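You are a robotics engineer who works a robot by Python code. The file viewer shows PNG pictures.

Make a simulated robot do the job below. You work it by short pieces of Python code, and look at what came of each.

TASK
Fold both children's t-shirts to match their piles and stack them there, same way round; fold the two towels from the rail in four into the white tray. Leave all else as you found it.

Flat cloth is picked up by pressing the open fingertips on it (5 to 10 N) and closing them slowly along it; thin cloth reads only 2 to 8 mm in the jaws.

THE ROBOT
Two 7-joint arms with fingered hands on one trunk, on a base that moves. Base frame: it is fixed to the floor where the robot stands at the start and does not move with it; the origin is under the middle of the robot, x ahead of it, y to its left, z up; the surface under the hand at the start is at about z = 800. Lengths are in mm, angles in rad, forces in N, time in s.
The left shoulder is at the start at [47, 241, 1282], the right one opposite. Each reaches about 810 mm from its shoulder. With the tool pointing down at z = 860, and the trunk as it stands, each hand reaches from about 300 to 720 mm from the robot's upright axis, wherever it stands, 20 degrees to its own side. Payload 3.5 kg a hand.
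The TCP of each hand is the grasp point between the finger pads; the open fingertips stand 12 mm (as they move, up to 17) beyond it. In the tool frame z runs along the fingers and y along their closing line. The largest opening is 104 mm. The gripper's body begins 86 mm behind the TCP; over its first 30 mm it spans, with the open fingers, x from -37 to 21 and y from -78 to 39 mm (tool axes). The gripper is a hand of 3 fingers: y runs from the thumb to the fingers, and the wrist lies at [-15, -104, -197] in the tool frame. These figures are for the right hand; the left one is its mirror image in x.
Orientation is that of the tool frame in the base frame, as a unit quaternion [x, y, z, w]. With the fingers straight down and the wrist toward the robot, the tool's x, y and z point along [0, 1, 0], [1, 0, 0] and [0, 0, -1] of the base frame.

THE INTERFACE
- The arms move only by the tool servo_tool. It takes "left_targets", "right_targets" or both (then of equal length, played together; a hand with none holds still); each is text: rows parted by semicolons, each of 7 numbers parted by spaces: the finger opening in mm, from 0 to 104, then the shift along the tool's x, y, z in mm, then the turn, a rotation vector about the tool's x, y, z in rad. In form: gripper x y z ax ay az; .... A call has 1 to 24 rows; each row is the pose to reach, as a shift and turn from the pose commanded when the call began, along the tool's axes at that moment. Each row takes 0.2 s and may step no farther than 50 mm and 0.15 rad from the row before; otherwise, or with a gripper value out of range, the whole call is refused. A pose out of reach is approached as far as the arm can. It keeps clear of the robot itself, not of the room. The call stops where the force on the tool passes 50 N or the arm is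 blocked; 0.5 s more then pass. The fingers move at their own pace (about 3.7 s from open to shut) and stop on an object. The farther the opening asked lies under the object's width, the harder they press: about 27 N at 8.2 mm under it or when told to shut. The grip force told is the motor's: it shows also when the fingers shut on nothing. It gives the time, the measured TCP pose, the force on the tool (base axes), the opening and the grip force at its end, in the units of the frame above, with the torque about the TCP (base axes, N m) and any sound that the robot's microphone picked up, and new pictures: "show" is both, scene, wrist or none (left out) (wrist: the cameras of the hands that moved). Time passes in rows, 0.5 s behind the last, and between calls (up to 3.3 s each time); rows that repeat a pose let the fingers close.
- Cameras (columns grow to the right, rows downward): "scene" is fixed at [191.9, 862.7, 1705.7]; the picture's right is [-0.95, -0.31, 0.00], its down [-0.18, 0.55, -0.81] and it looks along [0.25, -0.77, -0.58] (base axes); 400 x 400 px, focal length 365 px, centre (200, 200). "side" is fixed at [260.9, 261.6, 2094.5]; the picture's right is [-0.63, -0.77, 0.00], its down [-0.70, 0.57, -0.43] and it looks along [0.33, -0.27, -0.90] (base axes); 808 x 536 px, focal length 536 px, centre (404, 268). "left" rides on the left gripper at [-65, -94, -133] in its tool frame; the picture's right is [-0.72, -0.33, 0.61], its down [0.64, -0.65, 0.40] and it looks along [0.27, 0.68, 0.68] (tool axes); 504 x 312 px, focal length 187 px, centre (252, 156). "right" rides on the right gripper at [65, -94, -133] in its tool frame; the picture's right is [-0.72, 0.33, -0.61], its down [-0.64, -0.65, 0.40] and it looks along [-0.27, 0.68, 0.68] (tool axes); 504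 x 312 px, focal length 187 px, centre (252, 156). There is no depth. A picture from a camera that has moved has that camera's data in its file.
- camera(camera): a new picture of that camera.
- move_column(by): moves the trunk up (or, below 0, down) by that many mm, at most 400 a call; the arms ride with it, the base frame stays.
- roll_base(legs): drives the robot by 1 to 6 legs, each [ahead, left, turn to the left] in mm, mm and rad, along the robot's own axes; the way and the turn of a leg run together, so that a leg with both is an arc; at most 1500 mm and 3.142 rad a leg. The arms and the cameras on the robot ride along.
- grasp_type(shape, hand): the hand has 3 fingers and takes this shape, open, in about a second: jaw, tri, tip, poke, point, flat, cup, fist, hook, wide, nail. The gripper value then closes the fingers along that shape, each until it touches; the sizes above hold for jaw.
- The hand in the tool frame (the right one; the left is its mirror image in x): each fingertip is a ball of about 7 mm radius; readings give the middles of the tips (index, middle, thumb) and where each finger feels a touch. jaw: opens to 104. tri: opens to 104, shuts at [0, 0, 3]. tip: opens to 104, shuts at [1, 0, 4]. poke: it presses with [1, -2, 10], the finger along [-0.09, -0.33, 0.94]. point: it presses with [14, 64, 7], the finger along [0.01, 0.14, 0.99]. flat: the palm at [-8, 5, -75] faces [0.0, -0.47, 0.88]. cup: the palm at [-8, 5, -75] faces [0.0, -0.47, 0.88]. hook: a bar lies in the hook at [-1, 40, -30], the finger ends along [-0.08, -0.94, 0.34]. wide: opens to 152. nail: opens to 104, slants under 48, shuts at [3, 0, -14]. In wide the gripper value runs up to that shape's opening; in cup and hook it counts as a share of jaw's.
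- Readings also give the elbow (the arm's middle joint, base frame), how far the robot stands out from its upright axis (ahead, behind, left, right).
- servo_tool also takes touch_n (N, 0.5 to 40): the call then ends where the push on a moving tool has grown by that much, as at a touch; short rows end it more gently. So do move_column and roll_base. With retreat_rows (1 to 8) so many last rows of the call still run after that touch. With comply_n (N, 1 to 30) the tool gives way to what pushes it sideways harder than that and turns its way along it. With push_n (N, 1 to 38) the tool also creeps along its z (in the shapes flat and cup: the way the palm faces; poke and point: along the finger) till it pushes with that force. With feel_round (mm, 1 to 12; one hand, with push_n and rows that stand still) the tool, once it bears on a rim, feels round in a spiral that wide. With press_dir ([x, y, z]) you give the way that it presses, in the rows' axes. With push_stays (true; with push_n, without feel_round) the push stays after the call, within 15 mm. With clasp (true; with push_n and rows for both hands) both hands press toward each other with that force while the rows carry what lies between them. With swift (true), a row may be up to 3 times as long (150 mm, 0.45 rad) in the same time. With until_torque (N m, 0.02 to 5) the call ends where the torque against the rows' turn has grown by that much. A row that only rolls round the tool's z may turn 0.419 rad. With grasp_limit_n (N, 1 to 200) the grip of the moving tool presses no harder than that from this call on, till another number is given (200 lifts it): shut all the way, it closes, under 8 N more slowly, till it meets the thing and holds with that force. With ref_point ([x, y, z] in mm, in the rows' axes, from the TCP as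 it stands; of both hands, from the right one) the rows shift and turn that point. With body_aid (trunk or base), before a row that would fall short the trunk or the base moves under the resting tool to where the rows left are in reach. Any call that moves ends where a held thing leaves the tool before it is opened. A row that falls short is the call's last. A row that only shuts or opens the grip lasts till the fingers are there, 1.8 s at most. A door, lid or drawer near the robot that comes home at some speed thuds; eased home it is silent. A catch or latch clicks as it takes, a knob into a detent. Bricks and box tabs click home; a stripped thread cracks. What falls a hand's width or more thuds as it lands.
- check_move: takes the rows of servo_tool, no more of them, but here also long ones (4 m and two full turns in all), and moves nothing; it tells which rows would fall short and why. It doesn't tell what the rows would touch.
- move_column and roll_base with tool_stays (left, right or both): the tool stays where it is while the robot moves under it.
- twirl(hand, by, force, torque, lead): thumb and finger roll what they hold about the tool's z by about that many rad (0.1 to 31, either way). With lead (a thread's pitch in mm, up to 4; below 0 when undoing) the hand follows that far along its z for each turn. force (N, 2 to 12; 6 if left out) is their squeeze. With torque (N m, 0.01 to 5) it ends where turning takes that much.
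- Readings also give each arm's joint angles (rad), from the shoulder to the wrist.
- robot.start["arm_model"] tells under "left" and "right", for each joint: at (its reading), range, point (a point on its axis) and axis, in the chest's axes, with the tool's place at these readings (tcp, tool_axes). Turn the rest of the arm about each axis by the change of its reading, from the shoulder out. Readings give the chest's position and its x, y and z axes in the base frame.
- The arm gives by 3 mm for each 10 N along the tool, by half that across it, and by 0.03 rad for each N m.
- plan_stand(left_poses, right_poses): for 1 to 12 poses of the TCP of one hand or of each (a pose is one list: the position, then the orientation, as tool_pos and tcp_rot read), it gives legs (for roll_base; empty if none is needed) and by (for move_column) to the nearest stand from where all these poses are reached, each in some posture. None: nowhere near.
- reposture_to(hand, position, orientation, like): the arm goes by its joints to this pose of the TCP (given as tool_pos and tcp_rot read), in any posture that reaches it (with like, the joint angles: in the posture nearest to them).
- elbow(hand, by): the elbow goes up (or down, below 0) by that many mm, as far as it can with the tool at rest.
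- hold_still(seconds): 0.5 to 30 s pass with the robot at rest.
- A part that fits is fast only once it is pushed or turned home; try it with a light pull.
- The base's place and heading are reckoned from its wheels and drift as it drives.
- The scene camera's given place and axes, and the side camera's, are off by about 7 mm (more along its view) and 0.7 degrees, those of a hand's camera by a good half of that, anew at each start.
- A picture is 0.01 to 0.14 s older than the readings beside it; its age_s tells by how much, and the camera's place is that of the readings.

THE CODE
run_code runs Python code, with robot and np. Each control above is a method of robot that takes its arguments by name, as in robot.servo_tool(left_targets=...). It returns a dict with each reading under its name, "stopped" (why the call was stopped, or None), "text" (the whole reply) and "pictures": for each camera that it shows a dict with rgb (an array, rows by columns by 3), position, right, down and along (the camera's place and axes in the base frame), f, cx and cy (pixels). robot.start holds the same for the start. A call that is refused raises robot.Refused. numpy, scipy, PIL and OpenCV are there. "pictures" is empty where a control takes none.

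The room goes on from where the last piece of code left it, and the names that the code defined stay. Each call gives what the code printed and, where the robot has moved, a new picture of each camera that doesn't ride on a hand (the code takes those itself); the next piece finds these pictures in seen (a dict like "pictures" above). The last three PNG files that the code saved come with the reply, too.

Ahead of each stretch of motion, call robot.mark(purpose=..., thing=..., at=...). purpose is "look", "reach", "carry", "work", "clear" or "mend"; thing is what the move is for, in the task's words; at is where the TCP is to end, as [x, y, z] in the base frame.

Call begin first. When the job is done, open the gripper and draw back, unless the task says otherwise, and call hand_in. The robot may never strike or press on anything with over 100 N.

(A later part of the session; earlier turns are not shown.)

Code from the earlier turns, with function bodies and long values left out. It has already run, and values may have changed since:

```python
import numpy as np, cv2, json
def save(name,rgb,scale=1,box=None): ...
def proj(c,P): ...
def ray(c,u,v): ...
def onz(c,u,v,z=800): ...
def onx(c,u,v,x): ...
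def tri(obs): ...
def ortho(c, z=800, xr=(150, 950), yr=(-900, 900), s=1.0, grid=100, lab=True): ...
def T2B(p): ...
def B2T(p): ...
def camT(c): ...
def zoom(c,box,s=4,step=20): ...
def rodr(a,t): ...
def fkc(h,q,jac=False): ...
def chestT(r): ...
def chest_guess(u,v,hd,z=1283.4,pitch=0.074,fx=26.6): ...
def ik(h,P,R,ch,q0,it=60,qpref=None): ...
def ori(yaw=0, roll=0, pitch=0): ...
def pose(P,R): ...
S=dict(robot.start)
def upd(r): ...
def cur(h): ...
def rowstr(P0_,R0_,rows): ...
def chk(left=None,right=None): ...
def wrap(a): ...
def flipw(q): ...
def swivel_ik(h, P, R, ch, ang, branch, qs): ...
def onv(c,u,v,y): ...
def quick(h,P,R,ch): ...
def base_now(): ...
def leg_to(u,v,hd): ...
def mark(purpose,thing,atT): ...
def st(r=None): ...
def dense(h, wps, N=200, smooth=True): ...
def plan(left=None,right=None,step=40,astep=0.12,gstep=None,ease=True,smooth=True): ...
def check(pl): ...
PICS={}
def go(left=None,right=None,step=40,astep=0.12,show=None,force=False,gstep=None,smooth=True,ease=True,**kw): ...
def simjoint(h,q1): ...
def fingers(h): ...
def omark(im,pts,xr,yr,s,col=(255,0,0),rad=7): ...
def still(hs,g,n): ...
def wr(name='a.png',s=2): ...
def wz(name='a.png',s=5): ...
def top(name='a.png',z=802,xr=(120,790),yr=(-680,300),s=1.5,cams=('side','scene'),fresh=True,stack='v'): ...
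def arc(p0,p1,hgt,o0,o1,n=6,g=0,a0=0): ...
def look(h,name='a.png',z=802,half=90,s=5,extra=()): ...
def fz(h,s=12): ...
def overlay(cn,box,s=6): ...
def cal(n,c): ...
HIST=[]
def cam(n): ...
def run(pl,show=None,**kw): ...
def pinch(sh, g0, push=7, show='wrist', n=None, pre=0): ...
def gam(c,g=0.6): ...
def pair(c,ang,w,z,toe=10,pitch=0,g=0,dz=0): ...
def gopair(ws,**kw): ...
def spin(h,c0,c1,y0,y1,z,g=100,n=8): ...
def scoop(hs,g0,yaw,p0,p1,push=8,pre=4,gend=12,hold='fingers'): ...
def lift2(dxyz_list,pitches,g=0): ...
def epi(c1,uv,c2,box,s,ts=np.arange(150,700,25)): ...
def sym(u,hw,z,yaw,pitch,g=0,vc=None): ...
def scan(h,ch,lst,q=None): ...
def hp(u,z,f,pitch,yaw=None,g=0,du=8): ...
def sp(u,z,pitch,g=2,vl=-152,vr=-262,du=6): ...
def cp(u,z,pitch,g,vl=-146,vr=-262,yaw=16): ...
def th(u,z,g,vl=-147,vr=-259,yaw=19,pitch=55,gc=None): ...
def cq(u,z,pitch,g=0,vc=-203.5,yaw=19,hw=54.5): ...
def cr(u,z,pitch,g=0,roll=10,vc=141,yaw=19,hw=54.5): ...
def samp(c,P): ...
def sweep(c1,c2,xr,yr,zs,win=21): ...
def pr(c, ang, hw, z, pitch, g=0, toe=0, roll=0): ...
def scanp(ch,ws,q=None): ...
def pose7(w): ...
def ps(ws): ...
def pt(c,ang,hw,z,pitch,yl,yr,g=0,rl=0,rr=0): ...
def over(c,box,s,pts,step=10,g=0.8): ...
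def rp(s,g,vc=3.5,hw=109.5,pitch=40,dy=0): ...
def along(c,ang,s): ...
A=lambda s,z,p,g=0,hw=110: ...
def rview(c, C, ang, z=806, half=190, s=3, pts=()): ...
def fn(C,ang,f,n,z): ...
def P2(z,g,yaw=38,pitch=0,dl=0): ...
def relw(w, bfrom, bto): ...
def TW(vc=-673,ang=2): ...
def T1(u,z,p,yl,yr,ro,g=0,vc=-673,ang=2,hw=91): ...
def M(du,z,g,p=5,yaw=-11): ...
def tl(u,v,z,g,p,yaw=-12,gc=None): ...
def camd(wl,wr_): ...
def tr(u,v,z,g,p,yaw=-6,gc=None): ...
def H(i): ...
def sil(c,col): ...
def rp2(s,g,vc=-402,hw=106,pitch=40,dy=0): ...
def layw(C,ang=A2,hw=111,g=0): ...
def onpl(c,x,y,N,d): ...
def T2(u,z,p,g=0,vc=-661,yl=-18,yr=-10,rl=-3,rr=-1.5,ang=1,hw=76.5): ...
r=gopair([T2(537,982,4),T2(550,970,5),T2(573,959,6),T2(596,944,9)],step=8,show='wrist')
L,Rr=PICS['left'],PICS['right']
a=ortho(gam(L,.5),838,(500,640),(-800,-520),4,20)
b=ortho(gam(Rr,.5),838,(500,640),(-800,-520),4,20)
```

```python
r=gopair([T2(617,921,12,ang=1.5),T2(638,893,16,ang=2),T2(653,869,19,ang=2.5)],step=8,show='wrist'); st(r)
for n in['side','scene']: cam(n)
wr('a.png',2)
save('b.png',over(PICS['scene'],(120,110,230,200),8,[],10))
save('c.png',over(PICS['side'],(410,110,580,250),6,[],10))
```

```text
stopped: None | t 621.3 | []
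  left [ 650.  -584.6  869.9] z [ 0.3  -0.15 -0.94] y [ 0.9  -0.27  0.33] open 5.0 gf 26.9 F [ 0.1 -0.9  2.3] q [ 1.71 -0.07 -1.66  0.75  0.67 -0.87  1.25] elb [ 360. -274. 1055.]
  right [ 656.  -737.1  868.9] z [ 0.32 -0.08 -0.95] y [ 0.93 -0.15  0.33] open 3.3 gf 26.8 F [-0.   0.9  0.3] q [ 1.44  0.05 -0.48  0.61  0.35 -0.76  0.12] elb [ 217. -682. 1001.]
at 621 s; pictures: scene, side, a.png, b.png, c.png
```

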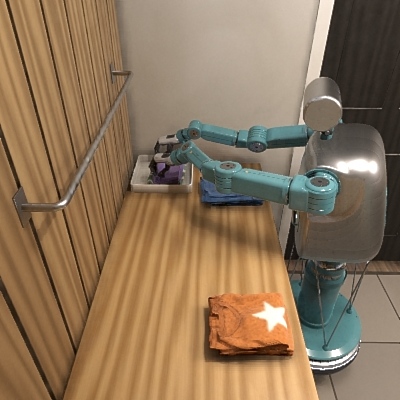

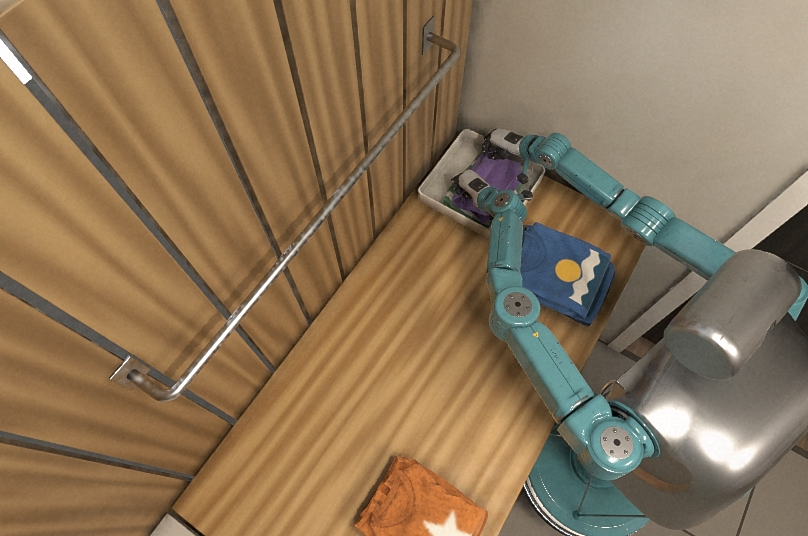

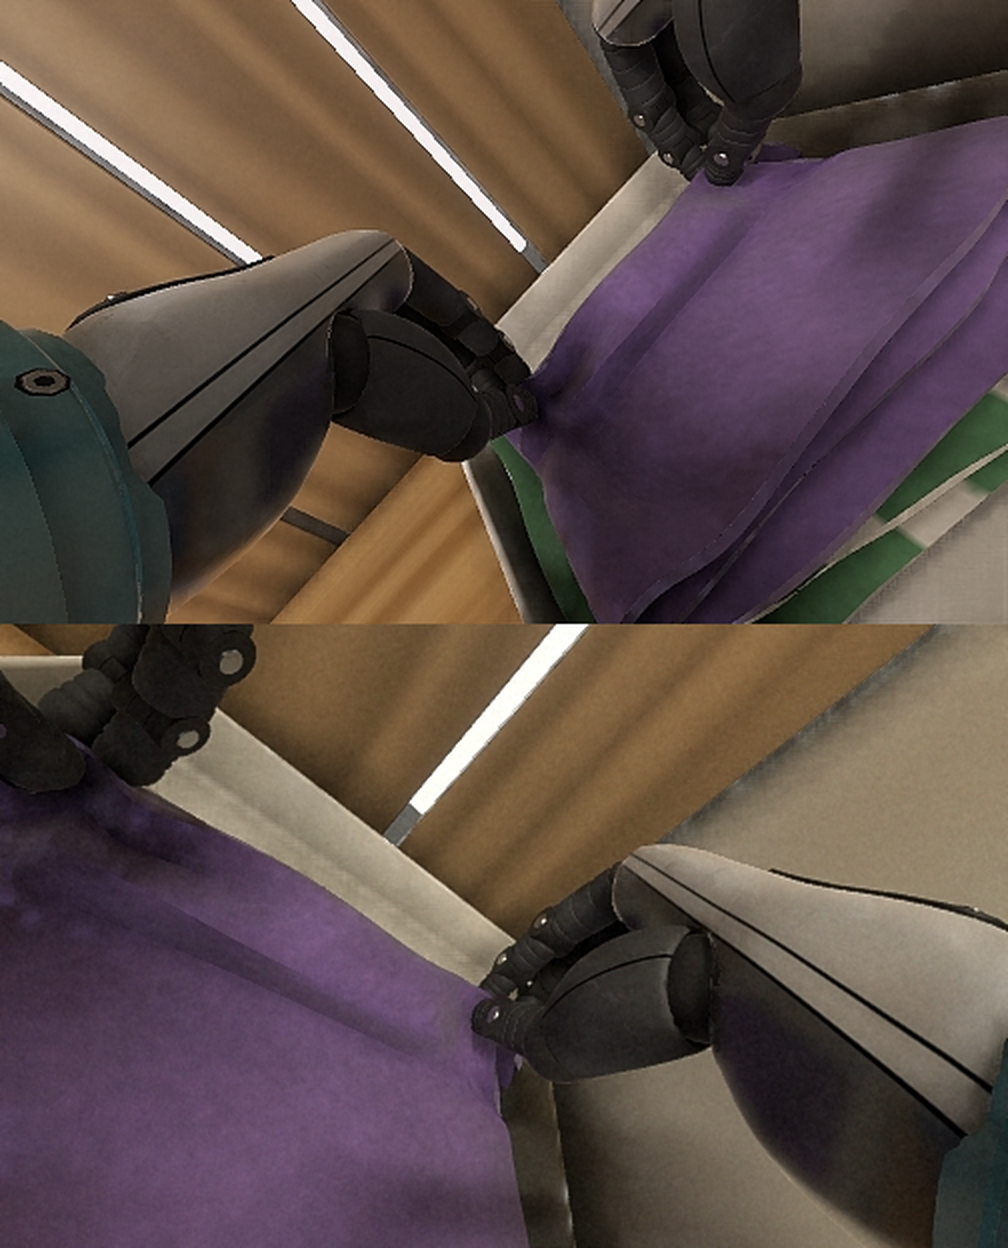

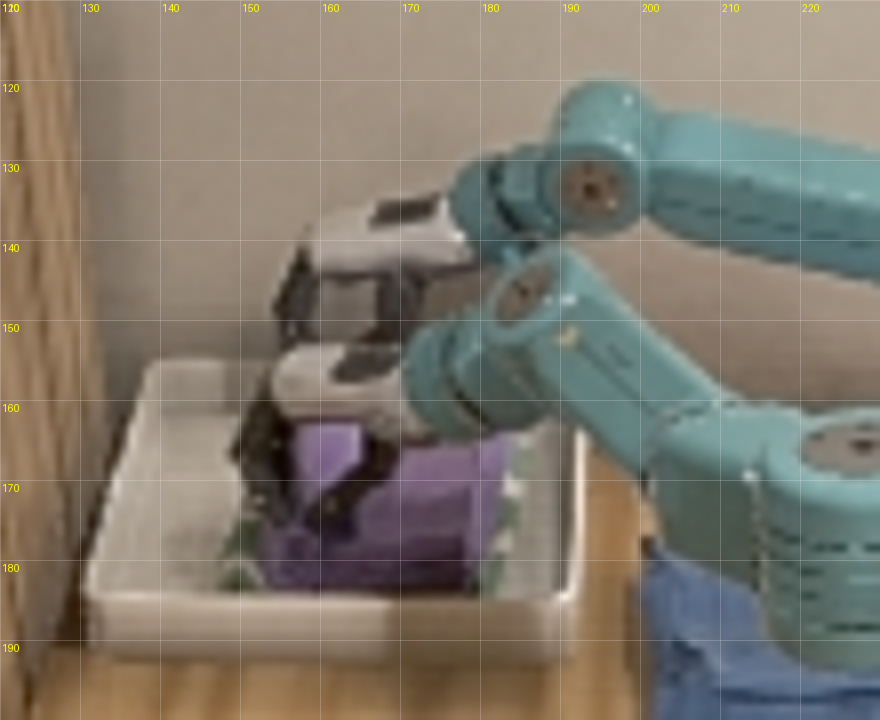

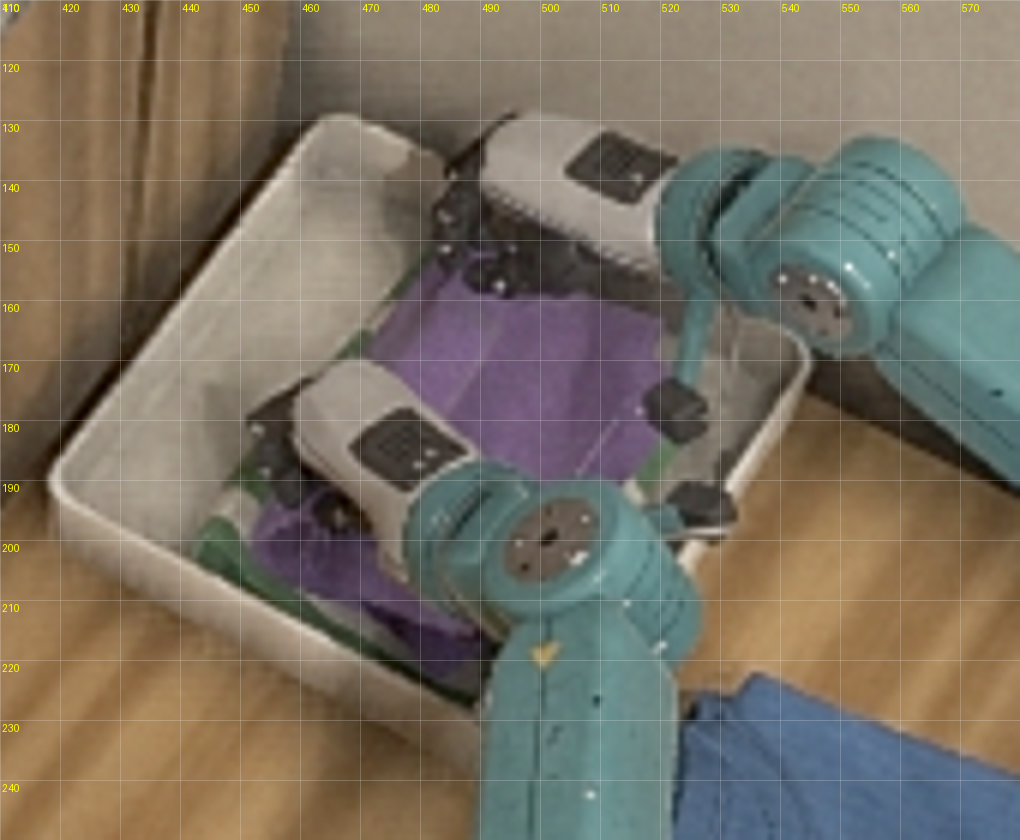

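```python
L,Rr=PICS['left'],PICS['right']
a=np.hstack([ortho(gam(L,.5),z,(520,720),(-800,-520),2.5,20) for z in(840,856)])
save('a.png',a)
save('b.png',zoom(gam(L,.45),(240,50,504,312),4,20))
print(fingers('left').round(),fingers('right').round())
```

```text
[[ 659. -591.  870.]
 [ 663. -577.  869.]
 [ 645. -581.  866.]] [[ 668. -734.  868.]
 [ 659. -747.  869.]
 [ 655. -733.  867.]]
at 621 s; pictures: a.png, b.png
```

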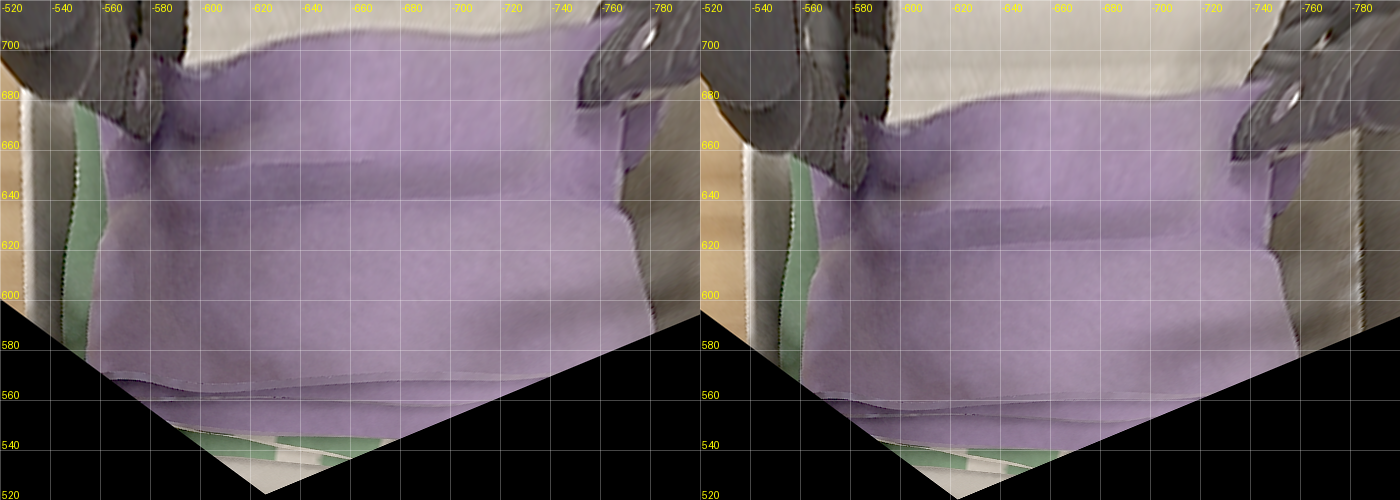

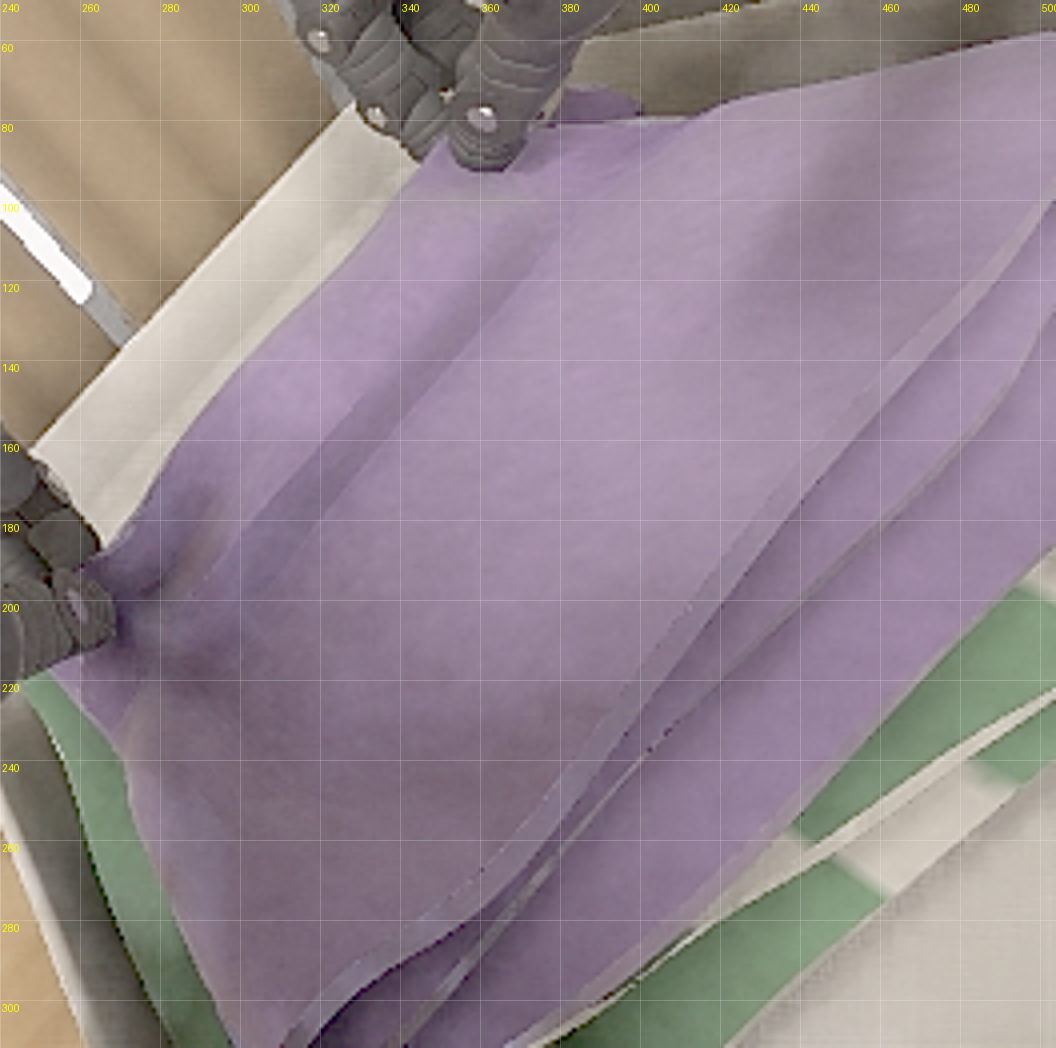

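```python
W=[T2(654,873,19,g=18,ang=2.5),T2(656,879,19,g=36,ang=2.5),T2(654,896,19,g=42,ang=2.5),T2(630,945,18,g=46,ang=2,hw=80),T2(585,1000,16,g=50,ang=1,hw=84,vc=-650)]
print([camd(*w) for w in W])
mark('clear','purple towel',[585,-650,1000])
r=gopair(W[:3],step=6,gstep=5,ease=False); 
r=gopair(W[3:],step=25,show='wrist'); st(r)
for n in['side','scene']: cam(n)
wr('a.png',2)
save('b.png',over(PICS['scene'],(120,110,230,200),8,[],10))
L,Rr=PICS['left'],PICS['right']
save('c.png',np.hstack([ortho(gam(c),852,(480,780),(-820,-520),2.2,50) for c in(L,Rr)]))
```

```text
[np.float64(58.0), np.float64(58.0), np.float64(58.0), np.float64(63.0), np.float64(68.0)]
stopped: None | t 625.9 | []
  left [ 583.4 -566.6  999.6] z [ 0.25 -0.13 -0.96] y [ 0.92 -0.28  0.28] open 49.1 gf 0.1 F [ 0.4 -0.3  0.8] q [ 1.97  0.1  -1.57  1.21  0.86 -1.23  1.27] elb [ 378. -226. 1136.]
  right [ 586.1 -734.5 1000.5] z [ 0.26 -0.07 -0.96] y [ 0.95 -0.16  0.27] open 48.6 gf 0.0 F [ 0.2  0.3 -0.3] q [ 1.45  0.19 -0.44  1.19  0.39 -1.35  0.2 ] elb [ 200. -723. 1006.]
at 626 s; pictures: scene, side, a.png, b.png, c.png
```

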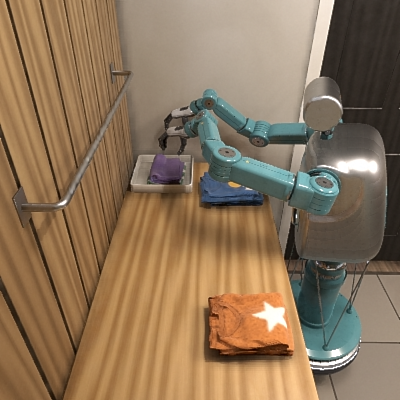

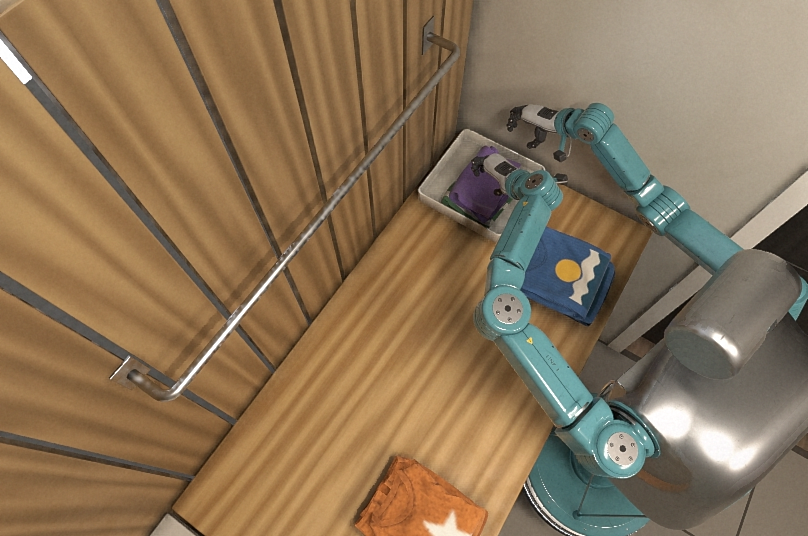

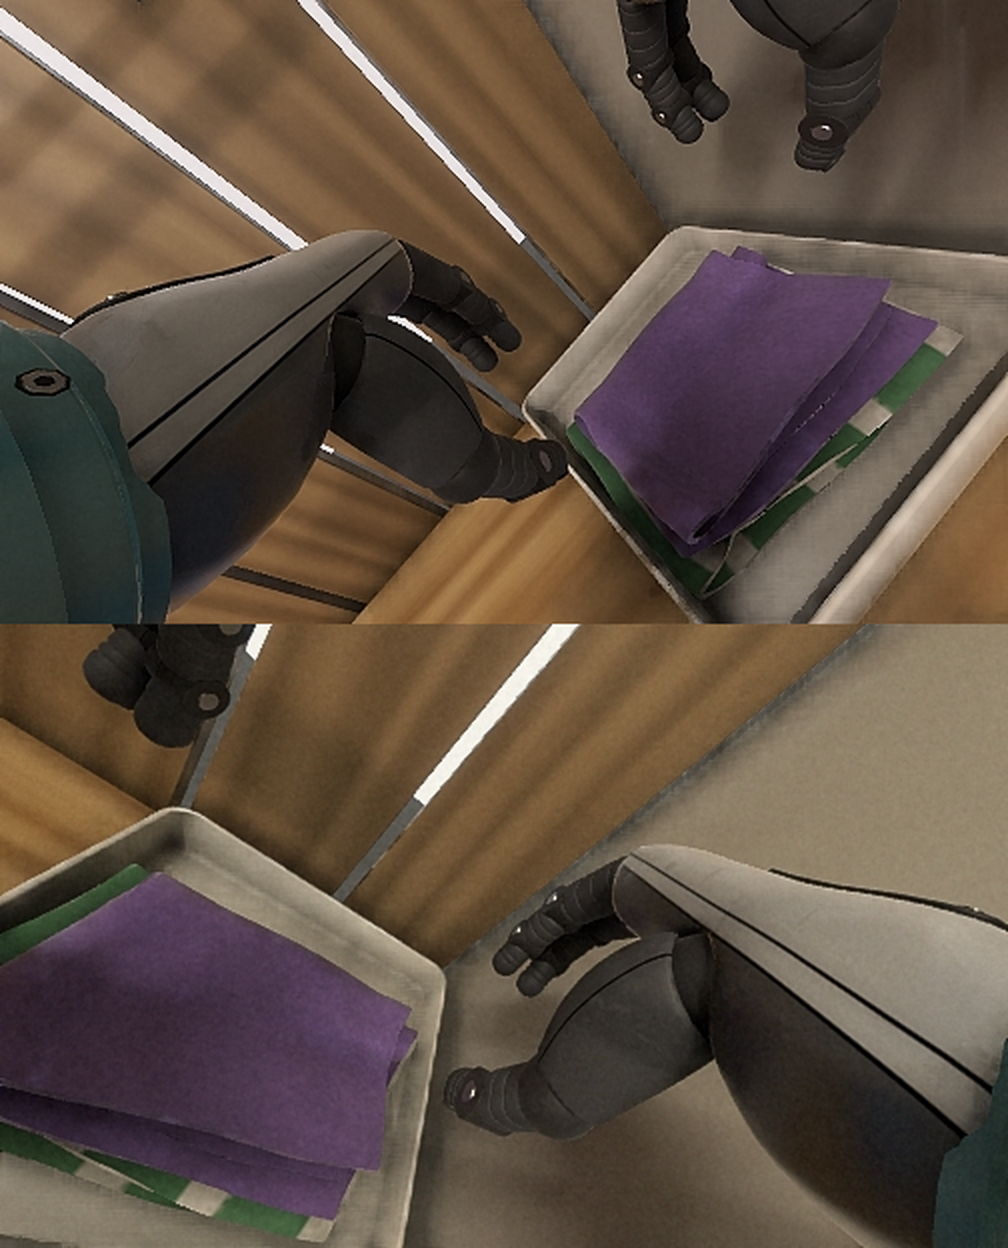

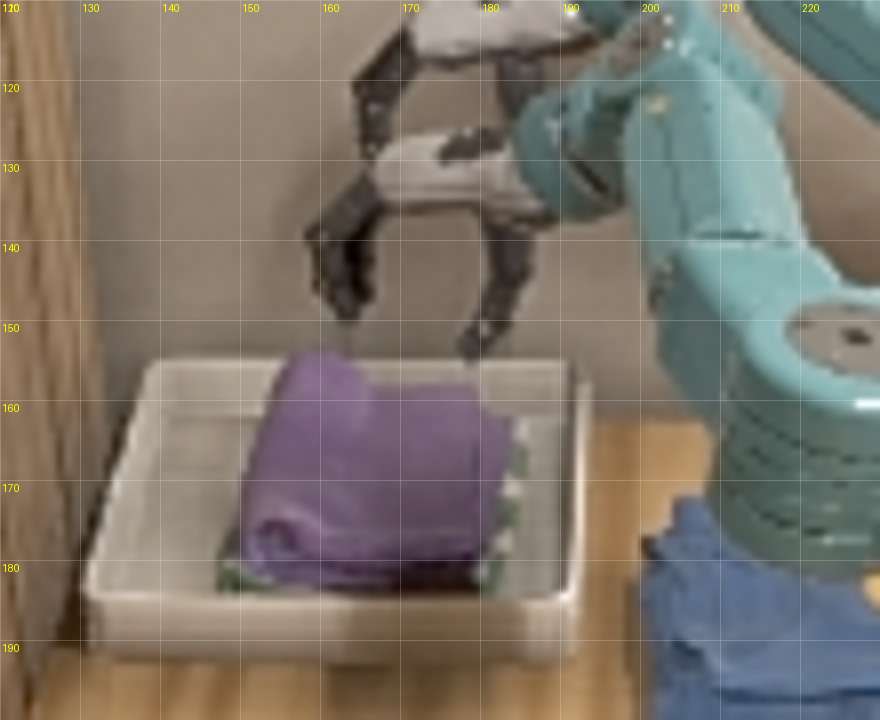

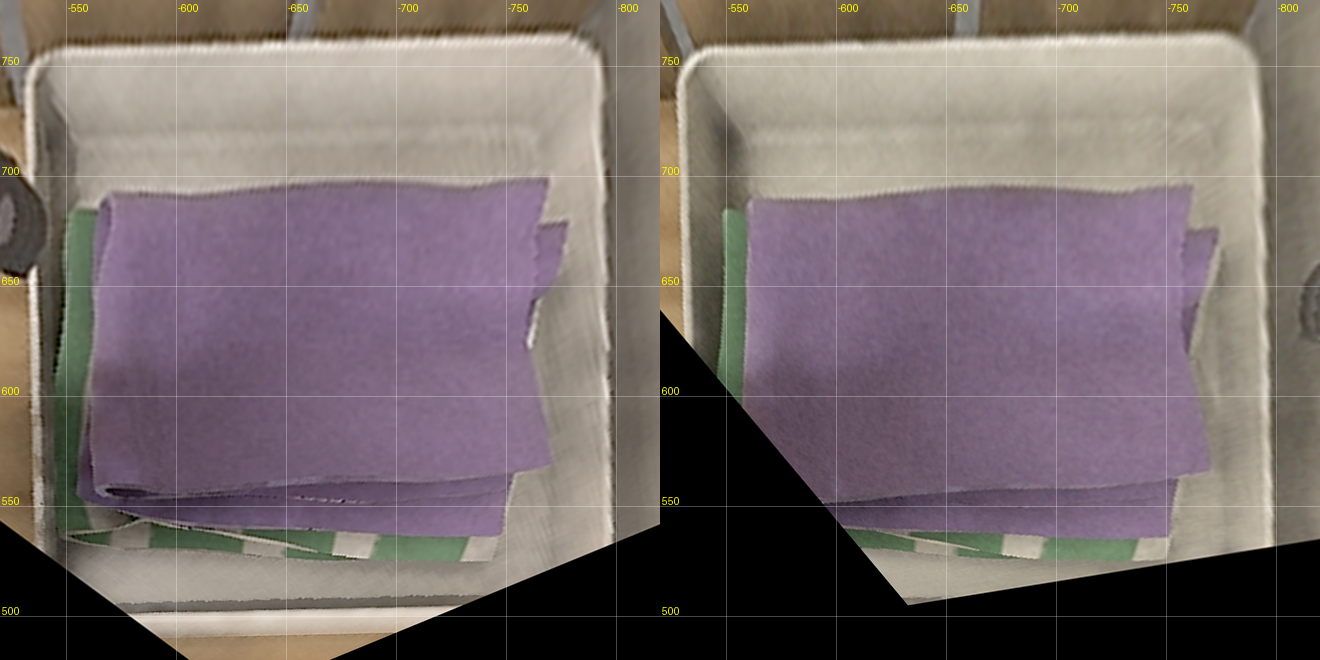

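```python
mark('clear','purple towel',[585,-650,1150])
r=upd(robot.move_column(by=150)); st(r)
for n in['side','scene','left','right']: cam(n)
s0=[c for n,t,c in HIST if n=='side'][0]
st0=robot.start['pictures']
save('a.png',np.hstack([st0['scene']['rgb'],PICS['scene']['rgb']]),1.7)
save('b.png',np.vstack([st0['side']['rgb'],PICS['side']['rgb']]),1.3)
wr('c.png',2)
```

```text
stopped: None | t 628.4 | []
  left [ 584.  -566.4 1148.4] z [ 0.25 -0.13 -0.96] y [ 0.92 -0.29  0.28] open 49.1 gf 0.1 F [ 0.2 -0.5  0.5] q [ 1.53 -0.13 -0.9   0.85  0.34 -1.27  0.81] elb [ 308. -268. 1217.]
  right [ 587.5 -734.5 1149.5] z [ 0.26 -0.07 -0.96] y [ 0.95 -0.16  0.27] open 48.6 gf 0.1 F [0.3 0.4 0. ] q [ 1.46  0.05 -0.32  0.74  0.3  -1.14  0.03] elb [ 179. -676. 1204.]
at 628 s; pictures: scene, side, a.png, b.png, c.png
```

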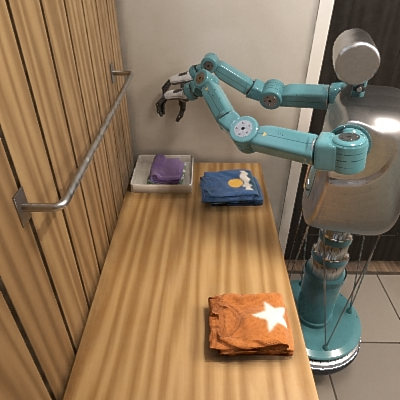

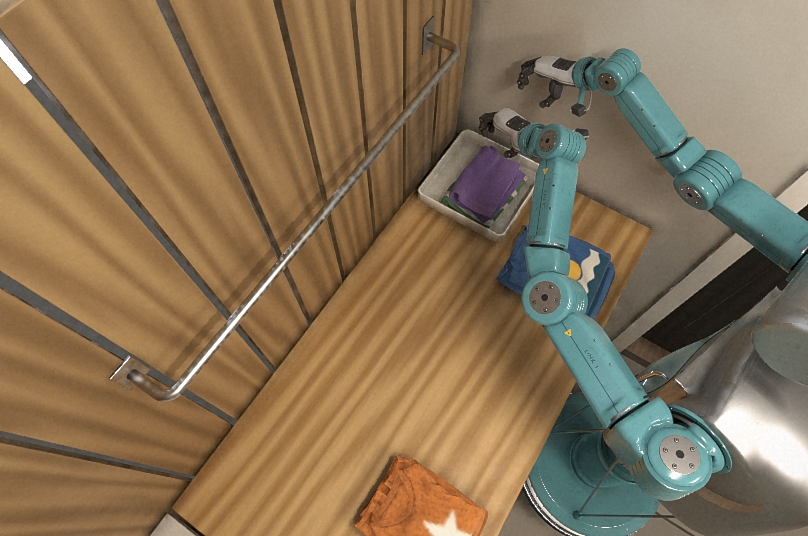

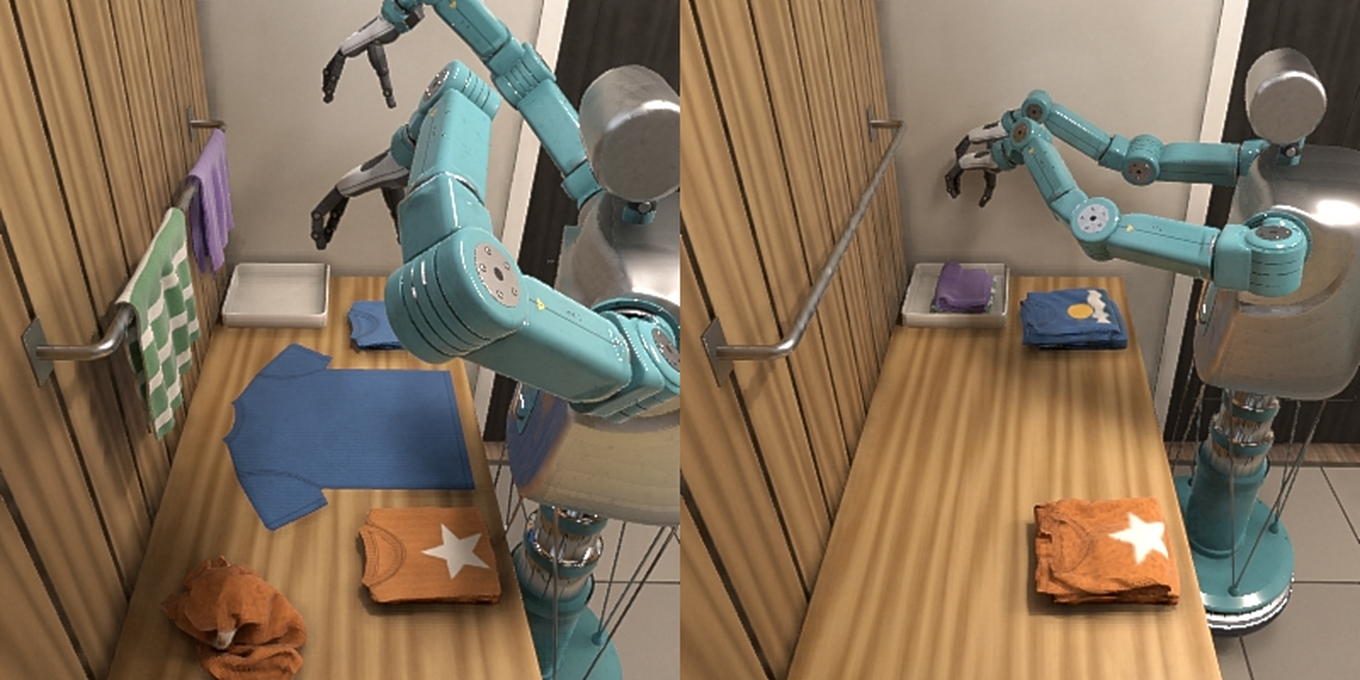

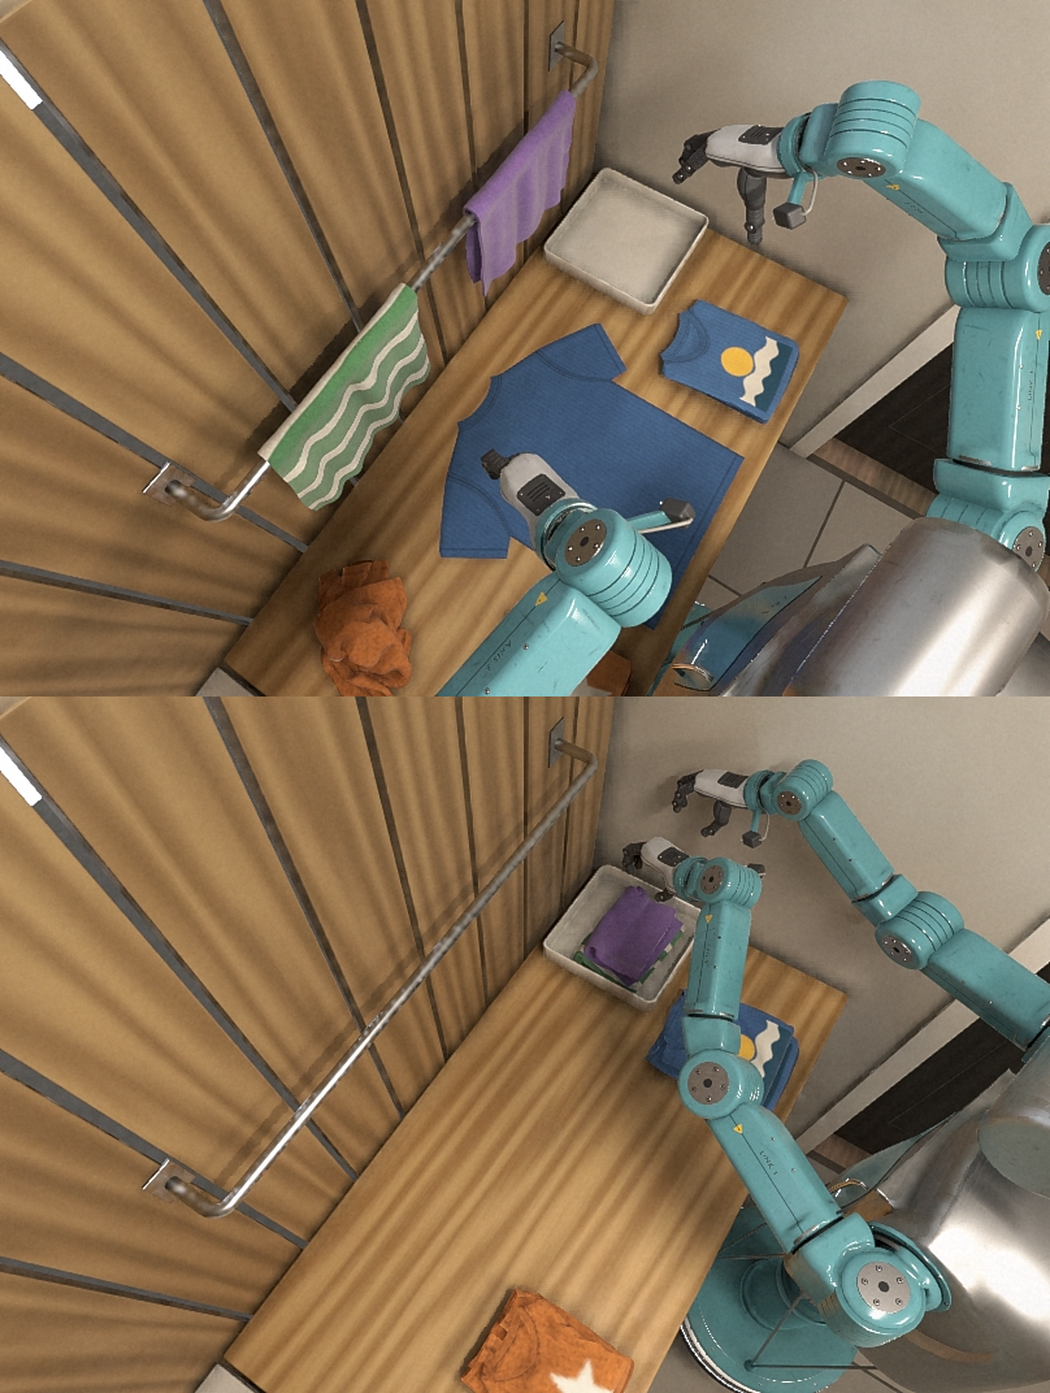

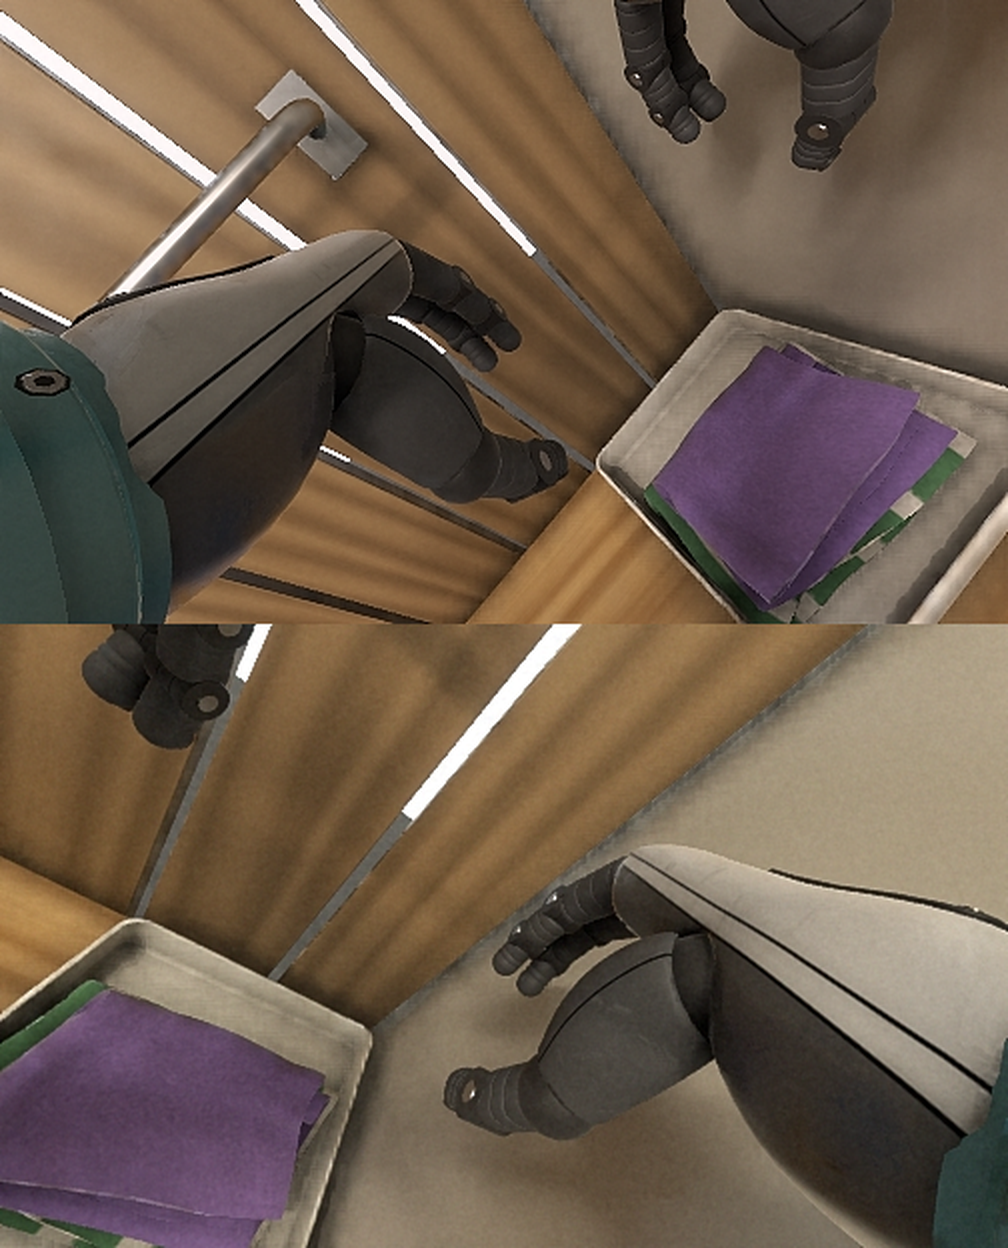

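Request:
hand_in()

```text
Handed in.
```

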